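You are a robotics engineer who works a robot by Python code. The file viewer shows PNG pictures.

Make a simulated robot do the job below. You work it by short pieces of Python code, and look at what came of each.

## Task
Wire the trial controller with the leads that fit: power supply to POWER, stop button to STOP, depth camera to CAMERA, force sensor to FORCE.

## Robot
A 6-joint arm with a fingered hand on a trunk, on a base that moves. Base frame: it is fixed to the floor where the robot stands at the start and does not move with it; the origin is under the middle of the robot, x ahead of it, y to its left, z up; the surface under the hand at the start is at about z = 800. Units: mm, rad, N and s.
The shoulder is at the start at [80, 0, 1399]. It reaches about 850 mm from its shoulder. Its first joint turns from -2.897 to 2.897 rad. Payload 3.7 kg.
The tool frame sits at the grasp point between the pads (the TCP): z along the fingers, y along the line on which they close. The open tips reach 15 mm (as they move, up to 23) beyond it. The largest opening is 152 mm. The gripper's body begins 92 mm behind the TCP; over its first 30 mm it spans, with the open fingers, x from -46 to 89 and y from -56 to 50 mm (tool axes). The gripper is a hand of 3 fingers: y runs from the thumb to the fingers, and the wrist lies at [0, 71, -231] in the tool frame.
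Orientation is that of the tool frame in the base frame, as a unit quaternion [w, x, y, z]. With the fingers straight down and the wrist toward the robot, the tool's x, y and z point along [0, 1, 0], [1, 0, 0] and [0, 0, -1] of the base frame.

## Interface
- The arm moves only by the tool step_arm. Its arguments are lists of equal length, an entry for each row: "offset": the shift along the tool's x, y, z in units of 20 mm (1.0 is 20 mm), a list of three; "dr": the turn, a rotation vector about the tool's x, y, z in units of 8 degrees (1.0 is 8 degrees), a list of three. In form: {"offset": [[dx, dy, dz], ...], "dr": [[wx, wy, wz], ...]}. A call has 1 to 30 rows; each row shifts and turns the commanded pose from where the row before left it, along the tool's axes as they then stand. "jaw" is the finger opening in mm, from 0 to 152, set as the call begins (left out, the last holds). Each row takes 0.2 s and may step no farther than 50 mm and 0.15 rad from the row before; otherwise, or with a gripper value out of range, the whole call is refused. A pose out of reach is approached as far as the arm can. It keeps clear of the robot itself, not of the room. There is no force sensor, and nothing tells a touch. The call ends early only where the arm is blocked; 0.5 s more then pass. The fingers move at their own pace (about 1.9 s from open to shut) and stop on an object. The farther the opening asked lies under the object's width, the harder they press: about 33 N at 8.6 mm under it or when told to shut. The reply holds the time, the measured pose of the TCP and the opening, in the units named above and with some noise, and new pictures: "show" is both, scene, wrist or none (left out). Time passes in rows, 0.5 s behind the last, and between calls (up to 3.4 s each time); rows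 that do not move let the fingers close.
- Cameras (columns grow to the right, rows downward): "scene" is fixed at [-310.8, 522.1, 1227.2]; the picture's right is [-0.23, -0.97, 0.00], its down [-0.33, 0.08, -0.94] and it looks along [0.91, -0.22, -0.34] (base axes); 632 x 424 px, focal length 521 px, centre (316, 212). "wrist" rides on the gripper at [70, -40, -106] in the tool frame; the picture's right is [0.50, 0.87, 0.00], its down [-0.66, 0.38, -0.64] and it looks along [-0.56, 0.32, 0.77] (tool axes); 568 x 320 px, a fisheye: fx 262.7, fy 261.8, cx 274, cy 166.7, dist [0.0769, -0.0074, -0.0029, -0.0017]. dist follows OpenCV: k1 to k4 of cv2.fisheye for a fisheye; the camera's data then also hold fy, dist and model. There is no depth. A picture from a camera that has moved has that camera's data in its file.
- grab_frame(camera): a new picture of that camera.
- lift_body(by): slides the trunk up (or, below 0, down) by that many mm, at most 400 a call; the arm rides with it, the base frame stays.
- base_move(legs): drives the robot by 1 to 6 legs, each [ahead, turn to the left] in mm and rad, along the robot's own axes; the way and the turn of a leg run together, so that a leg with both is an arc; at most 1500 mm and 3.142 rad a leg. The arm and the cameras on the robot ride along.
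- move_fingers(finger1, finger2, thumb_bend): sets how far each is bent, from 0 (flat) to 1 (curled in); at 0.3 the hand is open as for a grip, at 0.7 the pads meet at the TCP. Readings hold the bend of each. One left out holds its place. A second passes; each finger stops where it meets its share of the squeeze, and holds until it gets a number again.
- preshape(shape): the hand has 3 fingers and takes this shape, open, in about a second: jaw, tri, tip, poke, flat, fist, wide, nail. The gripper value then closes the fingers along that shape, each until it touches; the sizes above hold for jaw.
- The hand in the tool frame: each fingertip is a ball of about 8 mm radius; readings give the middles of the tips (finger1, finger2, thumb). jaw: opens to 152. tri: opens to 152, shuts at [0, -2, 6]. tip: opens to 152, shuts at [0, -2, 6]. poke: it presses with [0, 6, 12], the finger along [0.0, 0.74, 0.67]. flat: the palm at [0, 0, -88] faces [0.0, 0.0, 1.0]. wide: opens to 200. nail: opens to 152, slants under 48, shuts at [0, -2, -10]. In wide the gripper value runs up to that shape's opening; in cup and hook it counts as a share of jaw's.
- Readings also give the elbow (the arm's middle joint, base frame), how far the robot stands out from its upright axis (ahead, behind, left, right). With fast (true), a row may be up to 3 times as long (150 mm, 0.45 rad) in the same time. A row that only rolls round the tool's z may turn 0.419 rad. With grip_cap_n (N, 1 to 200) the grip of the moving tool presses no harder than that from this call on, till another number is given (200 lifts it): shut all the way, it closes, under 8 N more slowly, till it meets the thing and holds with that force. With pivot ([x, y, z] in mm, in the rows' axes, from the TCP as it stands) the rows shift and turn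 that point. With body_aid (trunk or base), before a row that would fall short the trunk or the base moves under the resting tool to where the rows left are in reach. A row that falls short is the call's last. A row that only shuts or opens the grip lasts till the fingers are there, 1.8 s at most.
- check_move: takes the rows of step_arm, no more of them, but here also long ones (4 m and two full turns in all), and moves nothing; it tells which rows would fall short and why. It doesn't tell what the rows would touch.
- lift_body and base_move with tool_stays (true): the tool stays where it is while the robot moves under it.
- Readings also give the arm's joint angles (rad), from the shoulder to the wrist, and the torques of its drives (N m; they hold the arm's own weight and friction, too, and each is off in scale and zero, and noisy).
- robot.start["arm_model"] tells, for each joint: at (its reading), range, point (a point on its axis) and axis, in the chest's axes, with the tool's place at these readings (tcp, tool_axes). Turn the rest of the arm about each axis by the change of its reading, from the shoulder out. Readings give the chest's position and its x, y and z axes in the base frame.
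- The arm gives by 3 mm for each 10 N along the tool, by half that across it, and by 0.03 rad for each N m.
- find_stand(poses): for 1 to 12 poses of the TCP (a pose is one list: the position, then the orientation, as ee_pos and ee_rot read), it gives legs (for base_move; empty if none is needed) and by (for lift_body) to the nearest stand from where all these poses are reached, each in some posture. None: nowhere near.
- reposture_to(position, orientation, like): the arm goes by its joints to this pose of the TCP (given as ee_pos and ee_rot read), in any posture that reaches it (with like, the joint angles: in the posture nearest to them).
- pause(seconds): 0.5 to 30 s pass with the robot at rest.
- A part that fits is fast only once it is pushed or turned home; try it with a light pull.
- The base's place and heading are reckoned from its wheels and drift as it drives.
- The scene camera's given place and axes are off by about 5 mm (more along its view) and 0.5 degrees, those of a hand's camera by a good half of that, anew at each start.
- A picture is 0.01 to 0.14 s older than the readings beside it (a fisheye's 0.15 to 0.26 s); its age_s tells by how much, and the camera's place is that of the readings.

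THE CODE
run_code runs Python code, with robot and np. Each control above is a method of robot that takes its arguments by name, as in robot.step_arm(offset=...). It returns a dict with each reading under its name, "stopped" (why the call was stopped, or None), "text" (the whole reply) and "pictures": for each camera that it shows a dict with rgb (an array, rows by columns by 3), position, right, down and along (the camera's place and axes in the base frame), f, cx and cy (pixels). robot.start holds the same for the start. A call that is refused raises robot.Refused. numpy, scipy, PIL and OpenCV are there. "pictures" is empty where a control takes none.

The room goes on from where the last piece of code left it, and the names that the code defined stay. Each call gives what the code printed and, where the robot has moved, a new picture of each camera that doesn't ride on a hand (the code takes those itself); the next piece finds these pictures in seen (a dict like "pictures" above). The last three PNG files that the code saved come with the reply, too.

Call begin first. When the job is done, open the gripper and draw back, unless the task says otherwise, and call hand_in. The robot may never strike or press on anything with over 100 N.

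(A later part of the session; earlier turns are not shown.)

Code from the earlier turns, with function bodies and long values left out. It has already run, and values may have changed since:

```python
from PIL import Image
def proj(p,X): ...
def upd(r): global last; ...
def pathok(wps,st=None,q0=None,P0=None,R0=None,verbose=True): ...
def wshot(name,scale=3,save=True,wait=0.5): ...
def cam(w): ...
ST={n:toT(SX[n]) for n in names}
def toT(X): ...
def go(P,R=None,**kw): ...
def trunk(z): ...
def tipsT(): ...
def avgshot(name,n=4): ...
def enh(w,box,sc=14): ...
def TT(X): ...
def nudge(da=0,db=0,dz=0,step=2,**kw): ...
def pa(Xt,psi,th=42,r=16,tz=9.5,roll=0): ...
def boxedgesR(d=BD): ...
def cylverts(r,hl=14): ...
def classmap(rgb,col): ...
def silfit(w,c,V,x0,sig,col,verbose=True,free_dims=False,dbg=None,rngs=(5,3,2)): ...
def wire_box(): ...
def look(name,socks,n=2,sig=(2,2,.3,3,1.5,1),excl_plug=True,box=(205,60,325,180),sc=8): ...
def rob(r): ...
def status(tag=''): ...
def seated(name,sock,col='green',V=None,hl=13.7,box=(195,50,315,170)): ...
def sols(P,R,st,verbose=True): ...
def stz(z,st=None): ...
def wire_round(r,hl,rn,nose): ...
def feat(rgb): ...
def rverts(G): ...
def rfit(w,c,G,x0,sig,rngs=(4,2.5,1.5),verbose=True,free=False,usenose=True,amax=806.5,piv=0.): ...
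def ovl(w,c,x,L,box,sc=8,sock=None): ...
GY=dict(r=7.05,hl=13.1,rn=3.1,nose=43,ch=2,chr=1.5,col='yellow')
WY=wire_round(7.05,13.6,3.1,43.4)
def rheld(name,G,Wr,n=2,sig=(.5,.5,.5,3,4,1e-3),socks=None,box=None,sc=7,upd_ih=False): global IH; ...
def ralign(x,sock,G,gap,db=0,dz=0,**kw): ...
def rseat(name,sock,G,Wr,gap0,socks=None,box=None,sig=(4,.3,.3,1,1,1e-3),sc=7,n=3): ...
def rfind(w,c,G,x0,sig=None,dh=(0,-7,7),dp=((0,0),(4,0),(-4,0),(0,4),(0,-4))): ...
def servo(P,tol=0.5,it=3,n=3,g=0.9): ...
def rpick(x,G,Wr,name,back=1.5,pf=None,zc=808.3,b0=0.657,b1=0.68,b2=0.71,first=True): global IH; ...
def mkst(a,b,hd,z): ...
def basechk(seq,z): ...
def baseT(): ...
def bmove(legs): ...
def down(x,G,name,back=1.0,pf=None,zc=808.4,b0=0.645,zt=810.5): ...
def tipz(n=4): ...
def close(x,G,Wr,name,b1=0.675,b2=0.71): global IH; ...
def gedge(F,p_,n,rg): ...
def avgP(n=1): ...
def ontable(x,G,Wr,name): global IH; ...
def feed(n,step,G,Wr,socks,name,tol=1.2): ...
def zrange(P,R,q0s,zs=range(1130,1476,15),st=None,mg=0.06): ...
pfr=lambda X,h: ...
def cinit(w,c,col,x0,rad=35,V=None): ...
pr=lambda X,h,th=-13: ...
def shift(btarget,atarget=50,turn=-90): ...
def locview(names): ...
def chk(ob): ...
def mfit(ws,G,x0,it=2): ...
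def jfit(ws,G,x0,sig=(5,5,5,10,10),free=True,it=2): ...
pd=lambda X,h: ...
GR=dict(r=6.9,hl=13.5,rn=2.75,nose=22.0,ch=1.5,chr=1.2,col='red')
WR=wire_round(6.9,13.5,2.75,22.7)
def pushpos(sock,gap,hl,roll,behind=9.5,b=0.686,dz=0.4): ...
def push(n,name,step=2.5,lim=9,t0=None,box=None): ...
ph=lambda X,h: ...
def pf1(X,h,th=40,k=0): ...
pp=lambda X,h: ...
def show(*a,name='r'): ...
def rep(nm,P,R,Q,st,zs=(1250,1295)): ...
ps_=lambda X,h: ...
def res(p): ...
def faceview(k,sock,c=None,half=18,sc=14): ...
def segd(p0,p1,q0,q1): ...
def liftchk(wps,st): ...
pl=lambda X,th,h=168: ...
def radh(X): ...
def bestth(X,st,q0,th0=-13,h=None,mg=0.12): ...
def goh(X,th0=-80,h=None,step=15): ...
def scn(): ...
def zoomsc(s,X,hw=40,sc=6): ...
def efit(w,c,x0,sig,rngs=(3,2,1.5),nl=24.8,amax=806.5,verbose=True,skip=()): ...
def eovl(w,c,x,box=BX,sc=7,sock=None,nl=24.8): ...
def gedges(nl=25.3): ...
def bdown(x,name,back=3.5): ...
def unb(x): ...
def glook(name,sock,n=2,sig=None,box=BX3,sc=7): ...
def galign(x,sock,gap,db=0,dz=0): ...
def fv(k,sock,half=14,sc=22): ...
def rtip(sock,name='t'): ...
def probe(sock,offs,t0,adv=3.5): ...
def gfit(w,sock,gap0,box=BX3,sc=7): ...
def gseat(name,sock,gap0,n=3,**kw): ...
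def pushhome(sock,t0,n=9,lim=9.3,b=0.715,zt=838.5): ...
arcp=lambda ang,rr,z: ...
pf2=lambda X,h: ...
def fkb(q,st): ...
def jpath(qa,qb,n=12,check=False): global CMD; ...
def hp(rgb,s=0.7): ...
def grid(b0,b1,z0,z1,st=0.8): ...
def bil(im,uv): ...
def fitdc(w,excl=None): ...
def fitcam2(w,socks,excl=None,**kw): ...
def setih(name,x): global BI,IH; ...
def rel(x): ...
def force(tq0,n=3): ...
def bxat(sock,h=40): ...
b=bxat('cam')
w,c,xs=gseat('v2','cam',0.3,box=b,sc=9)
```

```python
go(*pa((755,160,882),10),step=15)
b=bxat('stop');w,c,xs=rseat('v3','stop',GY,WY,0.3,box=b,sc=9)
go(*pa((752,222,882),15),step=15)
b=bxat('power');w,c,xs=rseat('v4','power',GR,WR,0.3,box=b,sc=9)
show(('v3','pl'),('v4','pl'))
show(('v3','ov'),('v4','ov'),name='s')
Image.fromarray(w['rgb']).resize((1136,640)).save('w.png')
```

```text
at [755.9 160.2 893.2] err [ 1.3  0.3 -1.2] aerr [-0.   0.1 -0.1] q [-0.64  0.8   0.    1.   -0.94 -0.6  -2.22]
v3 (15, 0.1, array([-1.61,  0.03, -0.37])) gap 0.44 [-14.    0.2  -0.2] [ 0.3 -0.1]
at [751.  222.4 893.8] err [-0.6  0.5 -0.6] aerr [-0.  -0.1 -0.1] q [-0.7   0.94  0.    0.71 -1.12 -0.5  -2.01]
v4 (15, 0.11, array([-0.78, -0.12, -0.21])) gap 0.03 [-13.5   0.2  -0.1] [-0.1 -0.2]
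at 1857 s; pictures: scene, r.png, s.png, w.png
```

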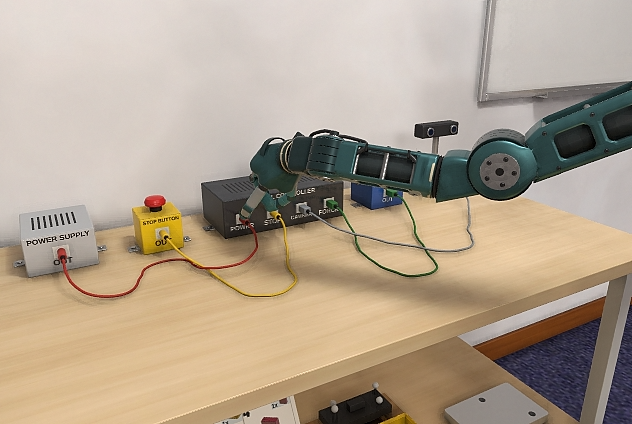

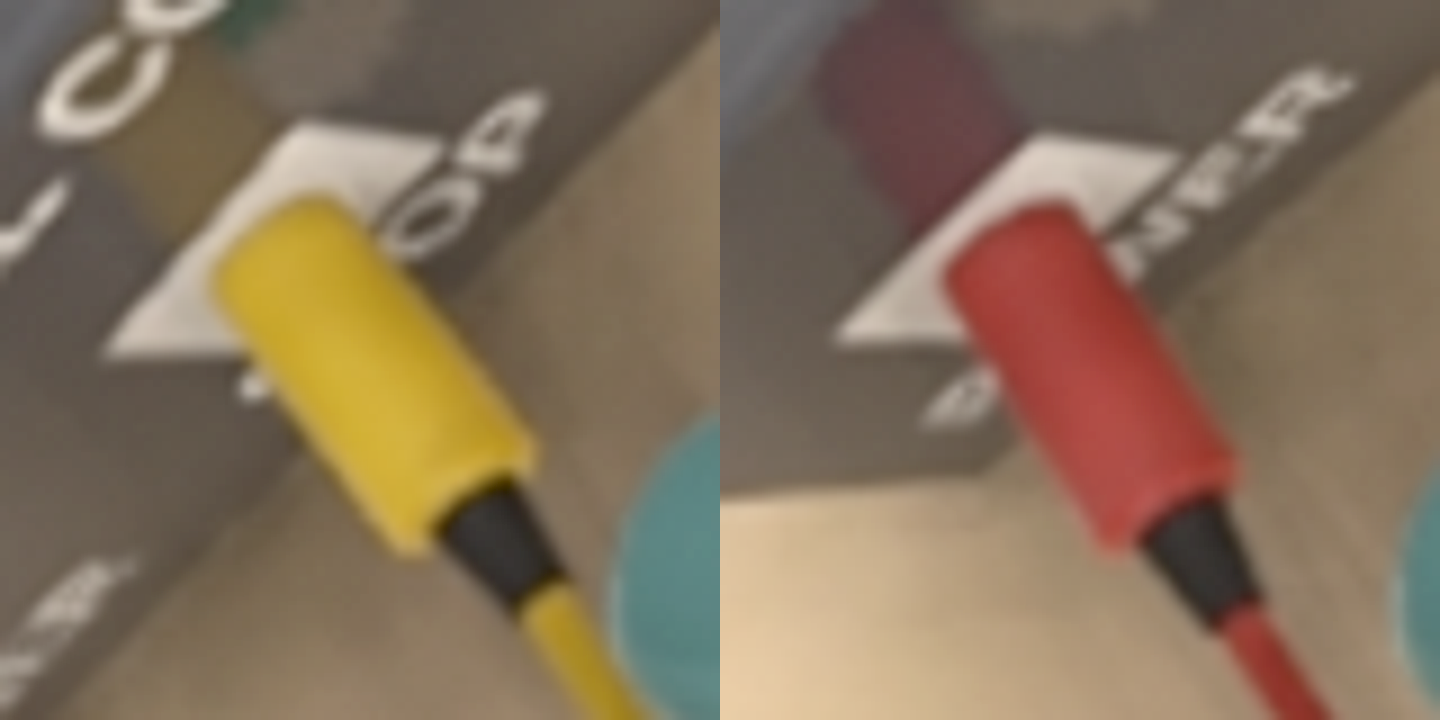

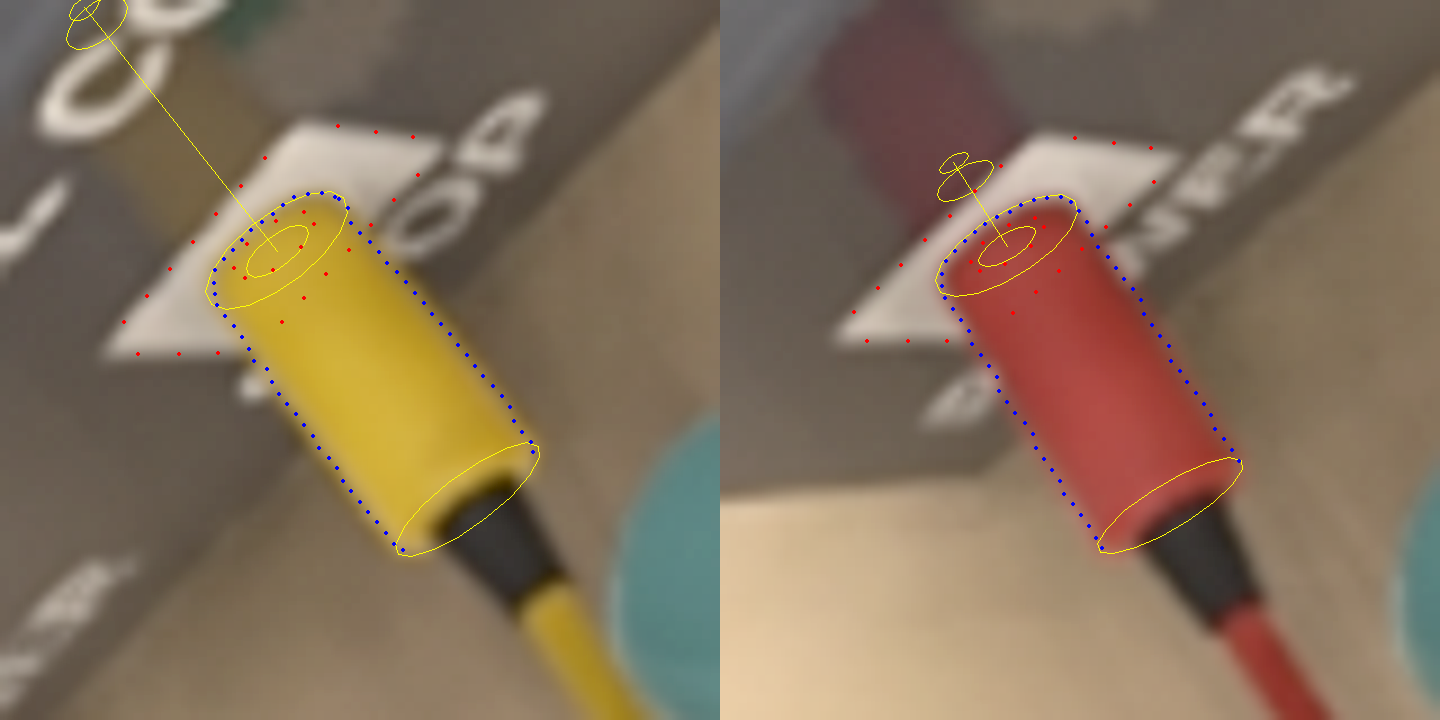

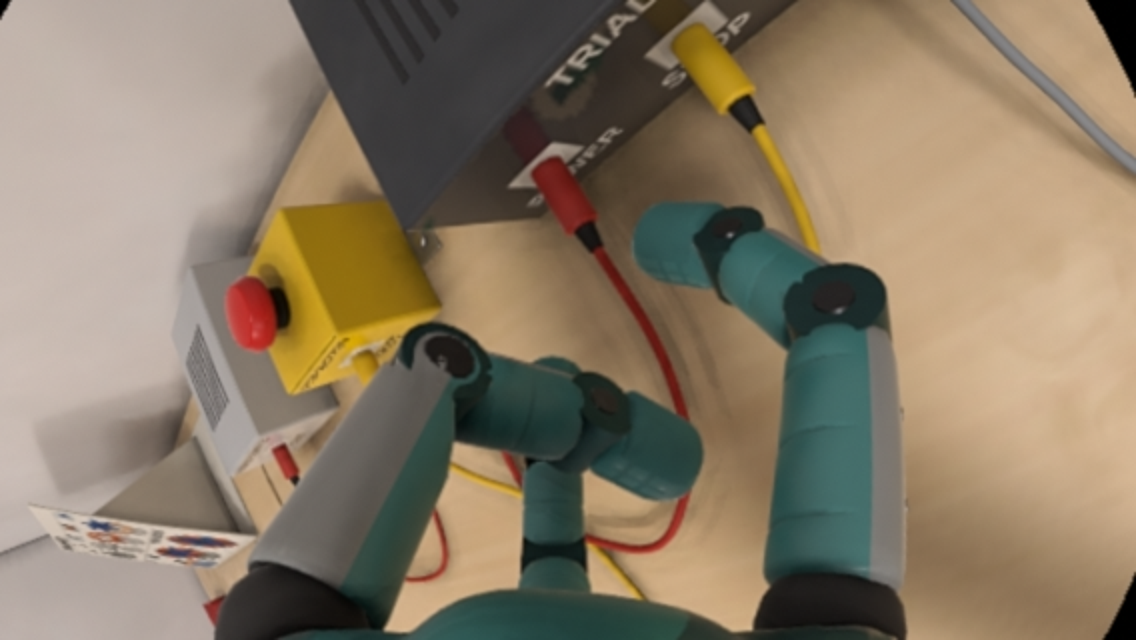

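```python
for Xt,ps in [((740,260,905),35),((735,290,905),45),((730,310,905),50)]:
    P,R=pa(Xt,ps);print(Xt,ps,'cam',toT(P+R@np.array([70,-40,-106])).round())
    pathok([pa((740,222,905),15),(P,R)])
```

```text
(740, 260, 905) 35 cam [ 746.  179. 1023.]
  q [-0.71  0.89  0.    0.9  -0.92 -0.58 -2.24] worst 0.0 margin 0.76 jump 0.13 elbow [ 342.   -5. 1018.] min 1018
  q [-0.64  0.92  0.    0.84 -0.14 -0.33 -3.  ] worst 1.3 margin 0.0 jump 0.2 elbow [ 359.  -17. 1027.] min 1017
(735, 290, 905) 45 cam [ 755.  211. 1023.]
  q [-0.71  0.89  0.    0.9  -0.92 -0.58 -2.24] worst 0.0 margin 0.76 jump 0.13 elbow [ 342.   -5. 1018.] min 1018
  q [-0.68  1.05  0.    0.54 -0.16 -0.15 -3.  ] worst 25.7 margin 0.0 jump 0.19 elbow [ 368.    5. 1067.] min 1018
(730, 310, 905) 50 cam [ 757.  233. 1023.]
  q [-0.71  0.89  0.    0.9  -0.92 -0.58 -2.24] worst 0.0 margin 0.76 jump 0.13 elbow [ 342.   -5. 1018.] min 1018
  q [-0.63  1.24  0.    0.14 -1.35  0.24 -1.83] worst 18.5 margin 0.0 jump 0.87 elbow [ 395.    3. 1127.] min 1018
at 1857 s; pictures: none, as the robot has not moved
```

```python
go(*pa((740,222,905),15),step=15)
go(*pa((740,255,905),29),step=15)
w=avgshot('v5',5)
Image.fromarray(w['rgb']).resize((1136,640)).save('w.png')
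c=cam(w)
L=[]
for s,h in (('sb',30),('ps',22)):
    uv=proj(c,TT(np.array([ST[s]-[12,0,0]])))[0];u,v=int(uv[0]),int(uv[1]);print(uv)
    L.append(enh(w,(u-h,v-h,u+h,v+h),660//(2*h)))
Image.fromarray(np.hstack(L)).save('r.png')
```

```text
at [738.9 220.9 918. ] err [-0.7 -1.   0.6] aerr [-0.  -0.1 -0.1] q [-0.72  0.89  0.    0.91 -0.93 -0.59 -2.23]
at [741.2 256.1 916.7] err [ 1.5  1.3 -0.7] aerr [ 0.1  0.1 -0.1] q [-0.67  0.92  0.    0.83 -0.5  -0.37 -2.64]
[204.65 128.17]
[142.63 166.45]
at 1859 s; pictures: scene, w.png, r.png
```

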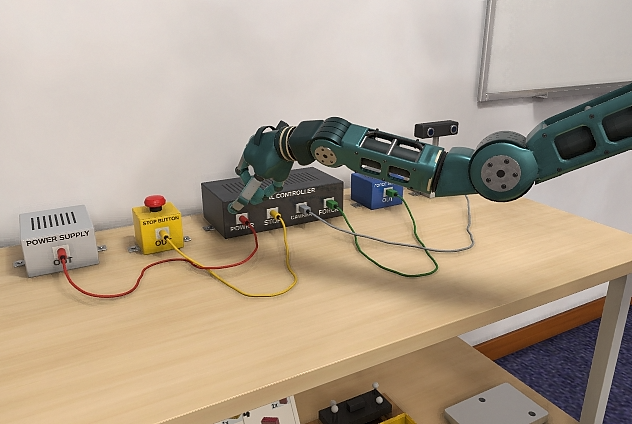

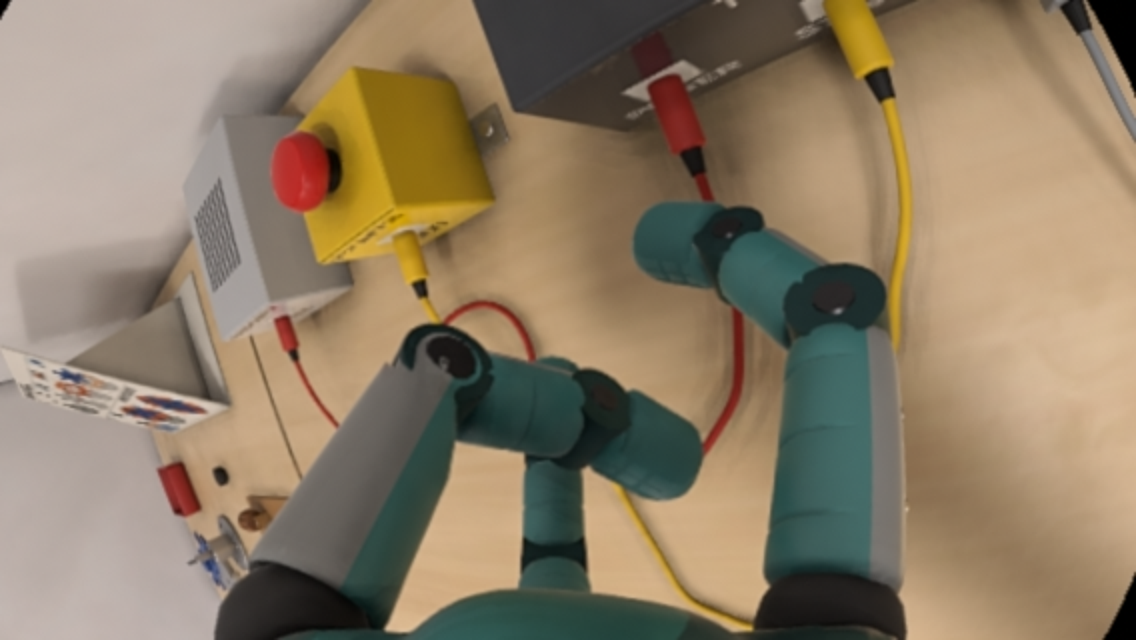

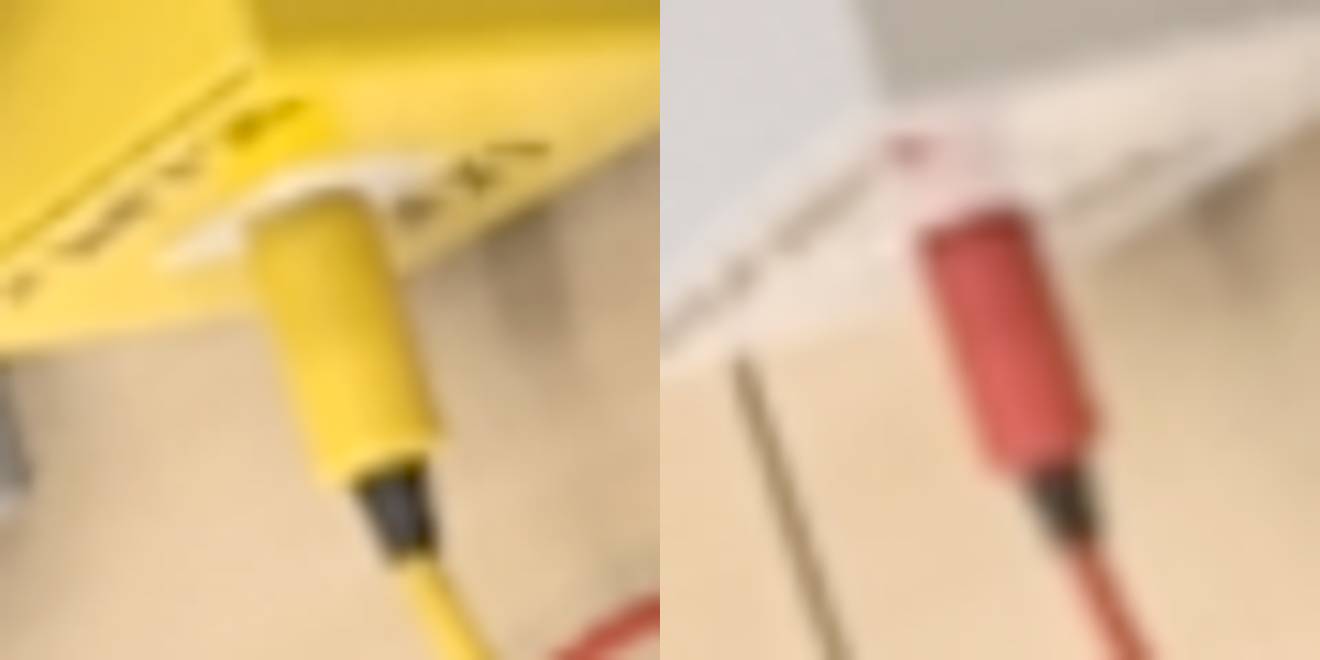

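```python
go(*pa((700,200,925),10),step=20)
go(*pa((690,80,925),0),step=20)
trunk(1300)
go(*pa((700,-120,925),-10),step=20)
pathok([pa((720,-230,915),-25)])
go(*pa((720,-230,915),-25),step=20)
w=avgshot('v6',4);c=cam(w)
Image.fromarray(w['rgb']).resize((1136,640)).save('w.png')
L=[]
for s,h in (('fs',30),('dc',30)):
    uv=proj(c,TT(np.array([ST[s]-[12,0,0]])))[0];u,v=int(uv[0]),max(h,int(uv[1]));print(uv)
    L.append(enh(w,(u-h,v-h,u+h,v+h),660//(2*h)))
Image.fromarray(np.hstack(L)).save('r.png')
```

```text
at [700.9 200.  937.3] err [ 1.3  0.1 -0.1] aerr [ 0.3  0.  -0.2] q [-0.76  0.77  0.    1.23 -0.88 -0.81 -2.35]
at [689.3  79.6 938.1] err [-0.3 -0.4  0.7] aerr [0.2 0.2 0.3] q [-0.65  0.58  0.    1.61 -0.81 -0.98 -2.5 ]
trunk 1297.8 None elbow [ 276.  -79. 1009.]
at [ 699.5 -118.9  938.4] err [-0.1  1.1  1. ] aerr [-0.1  0.3 -0.1] q [-0.29  0.3   0.    1.72 -0.72 -0.74 -2.49]
  q [-0.12  0.35  0.    1.58 -0.89 -0.76 -2.32] worst 0.0 margin 0.53 jump 0.03 elbow [ 278. -176.  990.] min 983
at [ 718.6 -230.4  929. ] err [-1.  -0.6  1.6] aerr [0.1 0.1 0.2] q [-0.12  0.35  0.    1.6  -0.88 -0.76 -2.34]
[251.07 187.64]
[281.68   8.38]
at 1869 s; pictures: scene, w.png, r.png
```

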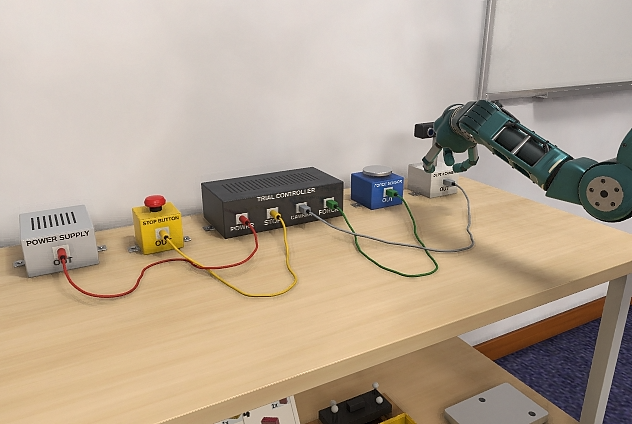

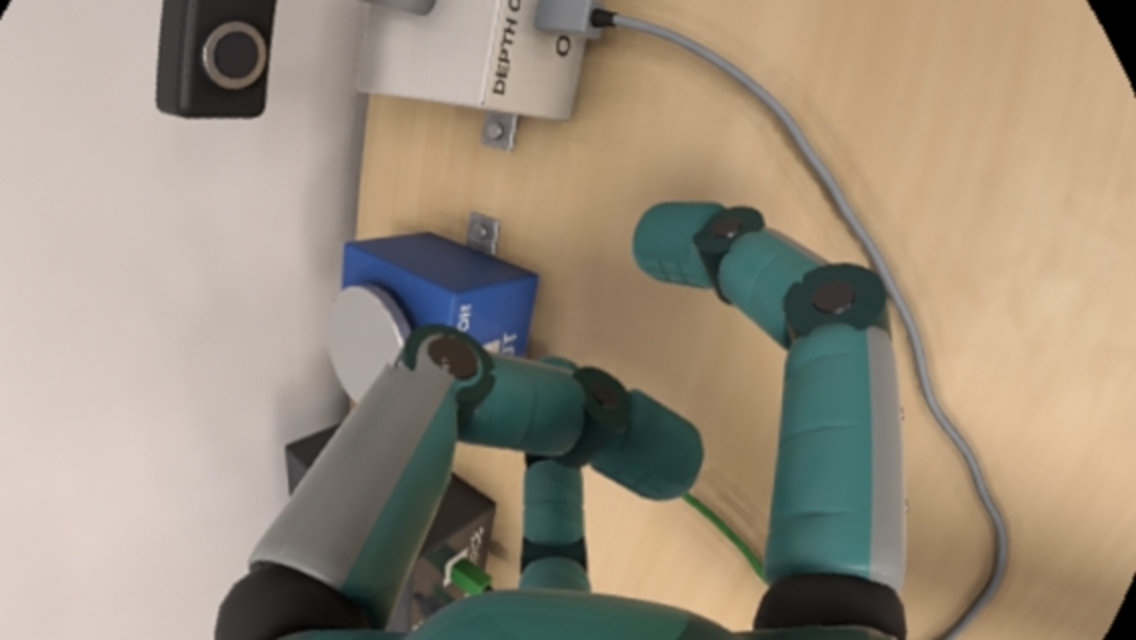

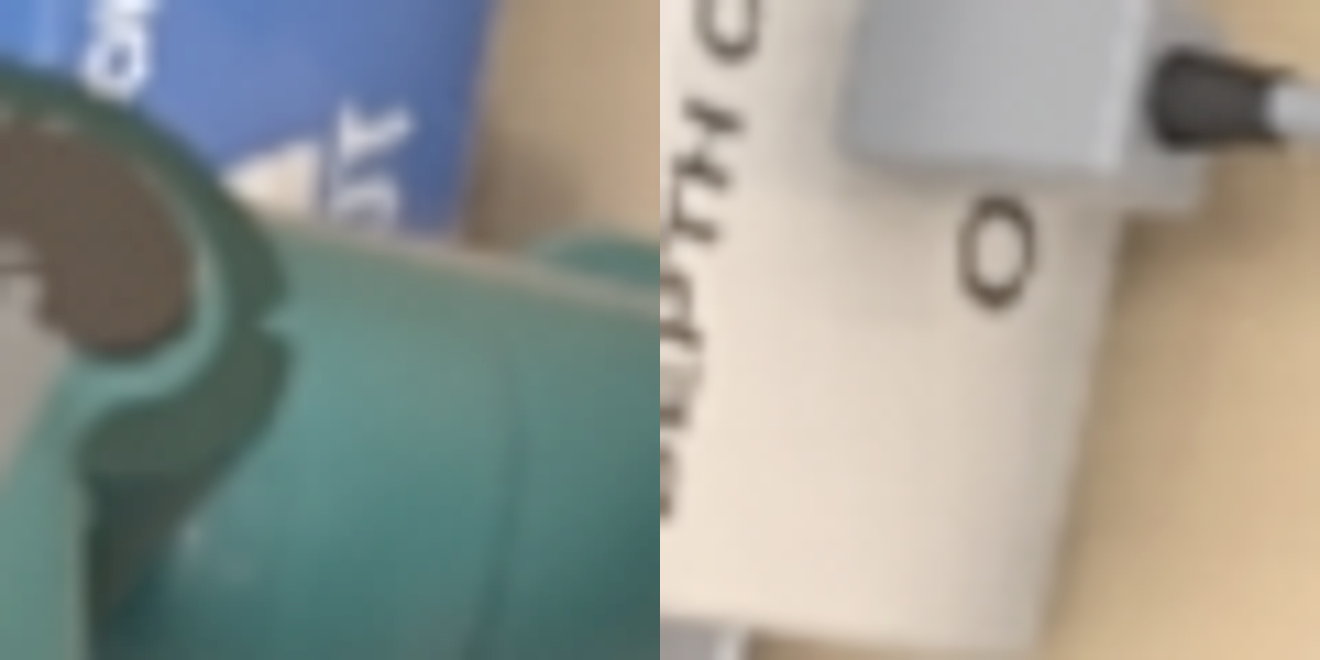

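```python
go(*pa((722,-305,895),-22),step=15)
b=bxat('dc');w,c,xs=gseat('v7','dc',0.3,box=b,sc=9)
show(('v7','pl'),('v7','ov'))
go(*pa((640,-290,940),-25),step=20)
trunk(1380)
go(*pa((560,-260,1010),-25),step=20)
r=upd(robot.preshape(shape='jaw'))
r=upd(robot.step_arm(offset=[[0,0,0]],dr=[[0,0,0]],jaw=152))
r=upd(robot.pause(seconds=3))
print(r['text'][:600]);print(tipsT())
w=wshot('v8',save=False,wait=0.5);Image.fromarray(w['rgb']).resize((1136,640)).save('w.png')
s=robot.grab_frame(camera='scene')['pictures']['scene']['rgb']
Image.fromarray(s[100:320,0:520]).resize((1820,770),Image.BICUBIC).save('s.png')
```

```text
at [ 721.3 -305.4  908. ] err [-0.3 -0.5  0.6] aerr [ 0.   0.1 -0.3] q [ 0.09  0.33  0.    1.55 -0.63 -0.55 -2.54]
(2045, 0.067, array([ 0.46, -0.31, -0.62])) gap -0.45 [-13.2   0.    0. ] [-0.  0. -0.]
at [ 637.5 -289.5  952.9] err [-2.2  0.3  0.5] aerr [-0.2 -0.3  0. ] q [ 0.03  0.14  0.    1.99 -0.59 -0.81 -2.65]
trunk 1377.4 None elbow [ 189. -198. 1043.]
at [ 559.1 -258.9 1021.2] err [-0.5  0.9 -1.2] aerr [-0.1  0.1 -0.1] q [-0.09 -0.08  0.    2.22 -0.72 -0.87 -2.55]
clock: 1881.4
ee_pos: [619.2, -108.1, 1021.2]
ee_rot: [0.227, -0.596, 0.719, -0.276]
finger_gap: 151.6
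shape: jaw
bend: [0.3, 0.29, 0.3]
fingertips: [[72.8, 41.9, 7.0], [-72.4, 42.0, 5.4], [0.1, -84.2, 6.4]]
joint angles: [-0.086, -0.082, 0.0, 2.217, -0.717, -0.869, -2.546]
joint torques: [-0.64, 7.99, 1.28, 7.86, -0.35, 0.54, -0.05]
elbow: [191.2, -151.1, 1035.3]
trunk travel left (down, up): [-740.0, 100.0]
robot x, y, heading: [106.0, -177.8, 0.256]
stands out: [587.0, 268.0, 304.0, 304.0]
chest position: [106.9, -173.7, 1377.4]
chest axes: [[0.9668, 0.2555, 0.0], [-0.2555, 0.9668, 0.0], [0
[[ 504.5 -313.7  988.2]
 [ 565.  -181.7  989. ]
 [ 620.1 -287.3 1072.6]]
at 1882 s; pictures: scene, r.png, w.png, s.png
```

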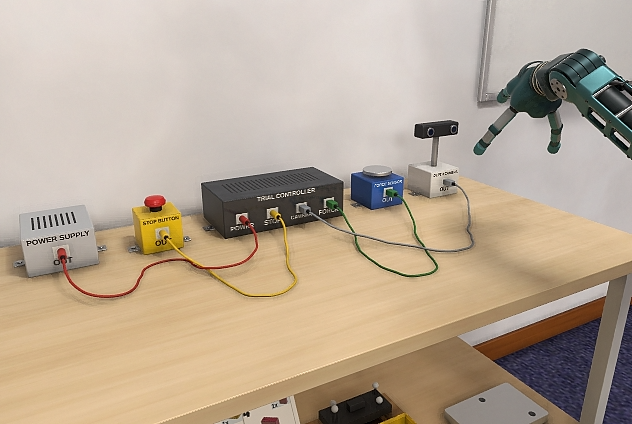

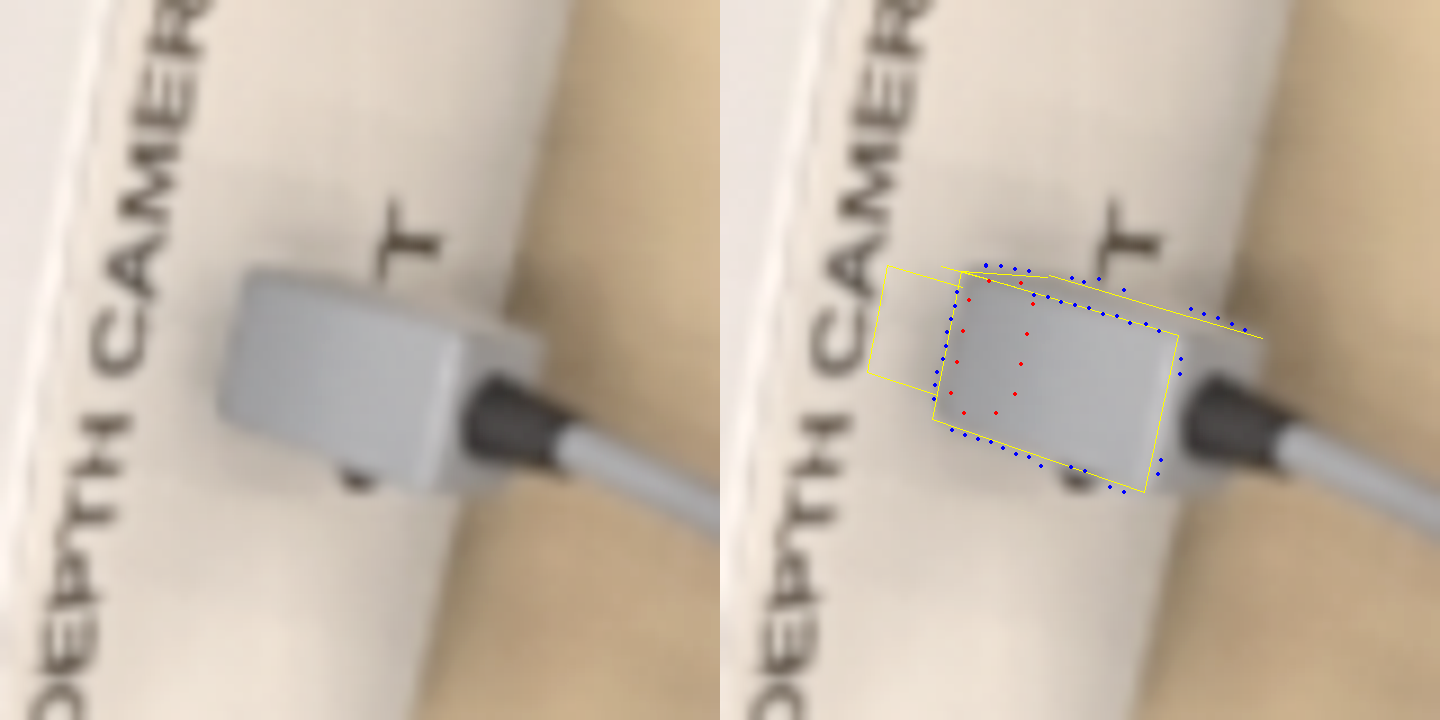

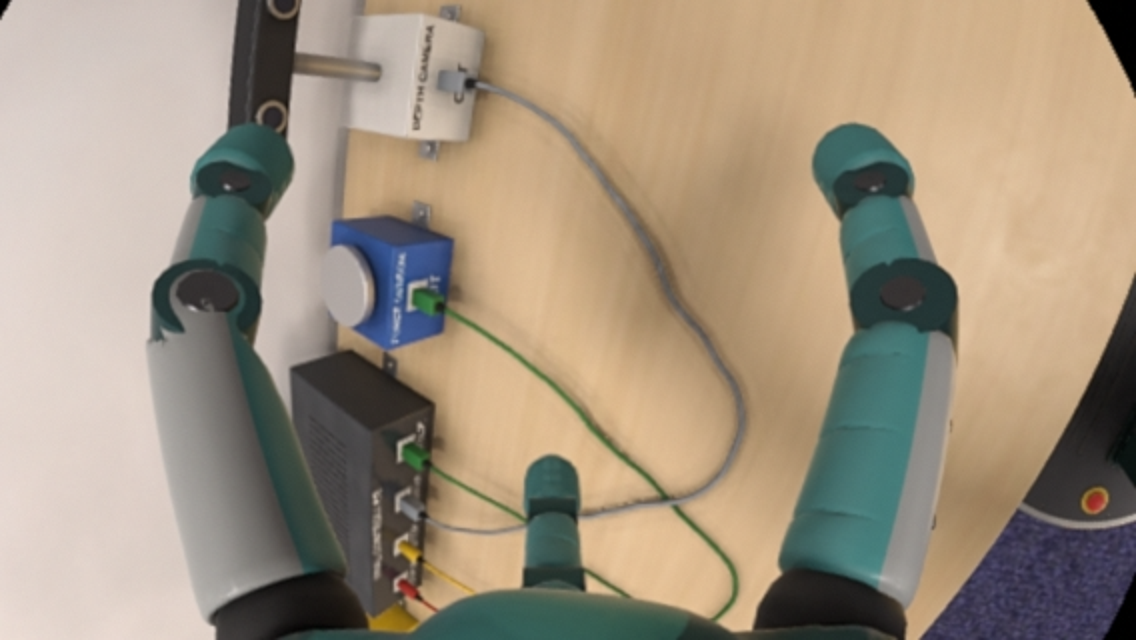

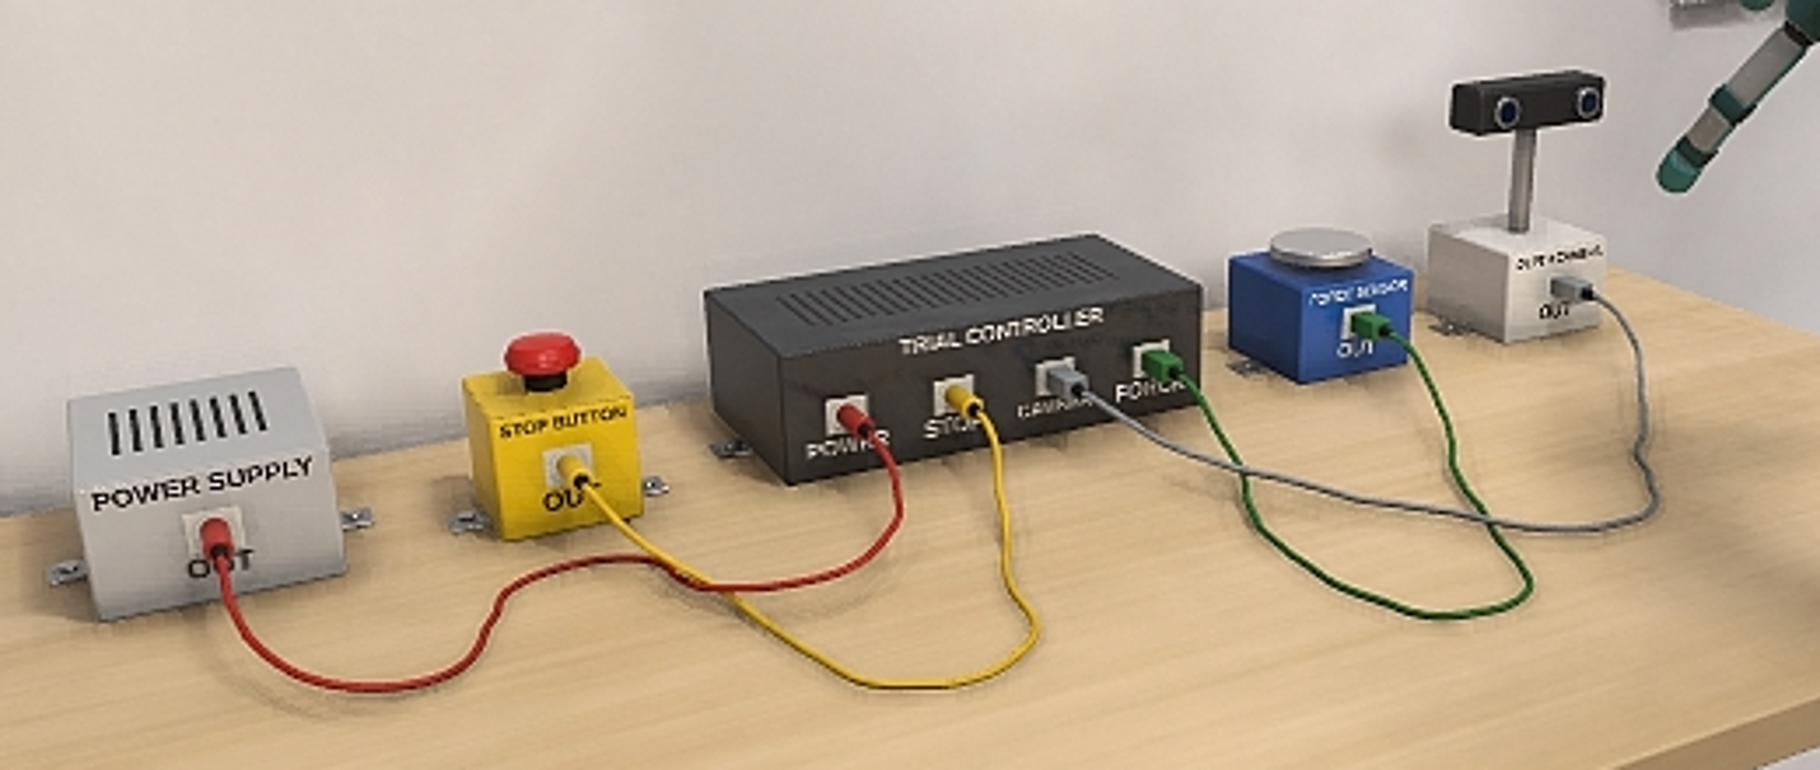

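```python
s0=robot.start['pictures']['scene']['rgb']
Image.fromarray(np.hstack([s0,s])).resize((1896,636),Image.BICUBIC).save('r.png')
```

```text
at 1882 s; pictures: r.png
```

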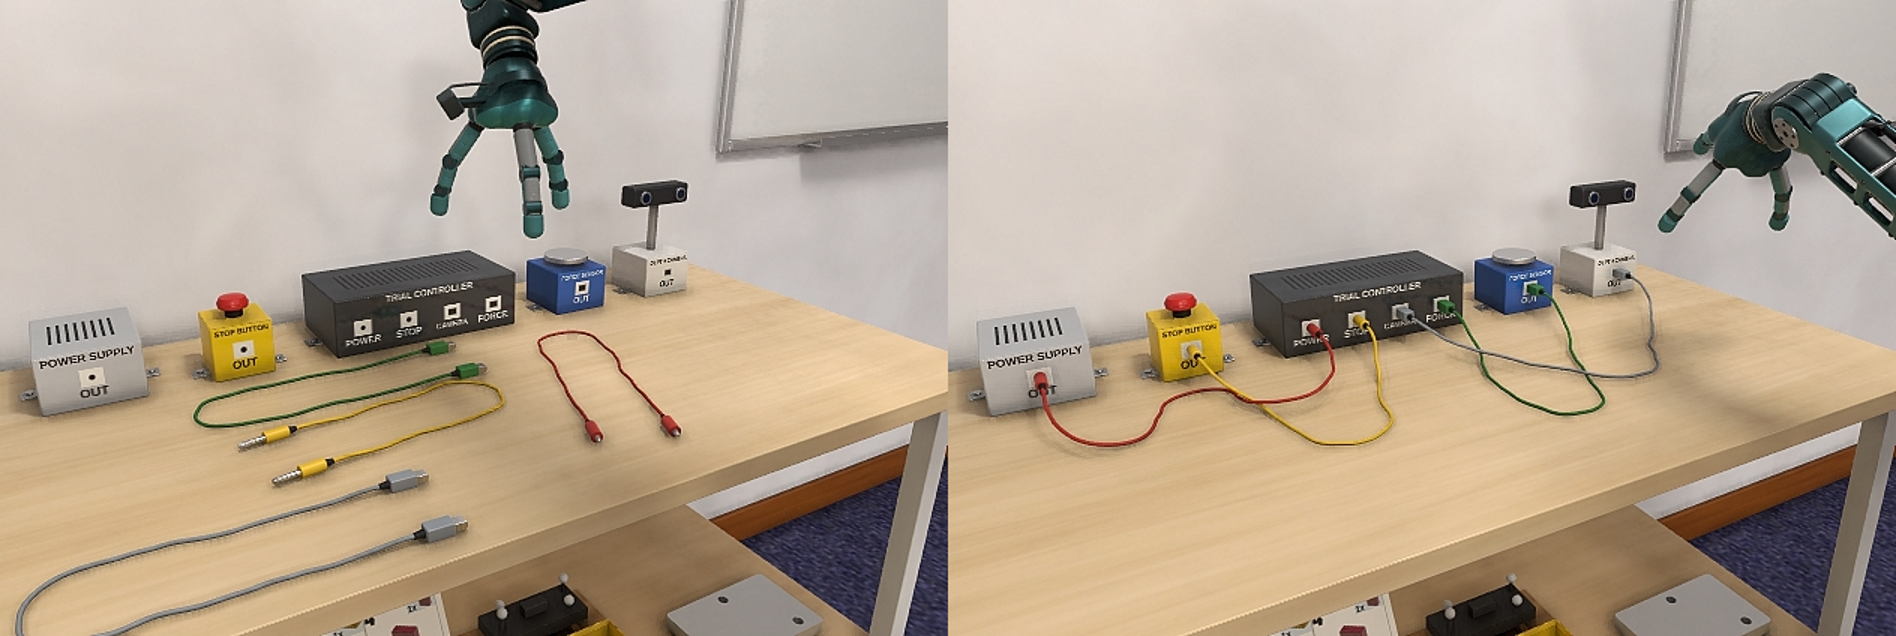

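Request:
hand_in()

```text
Handed in.
```

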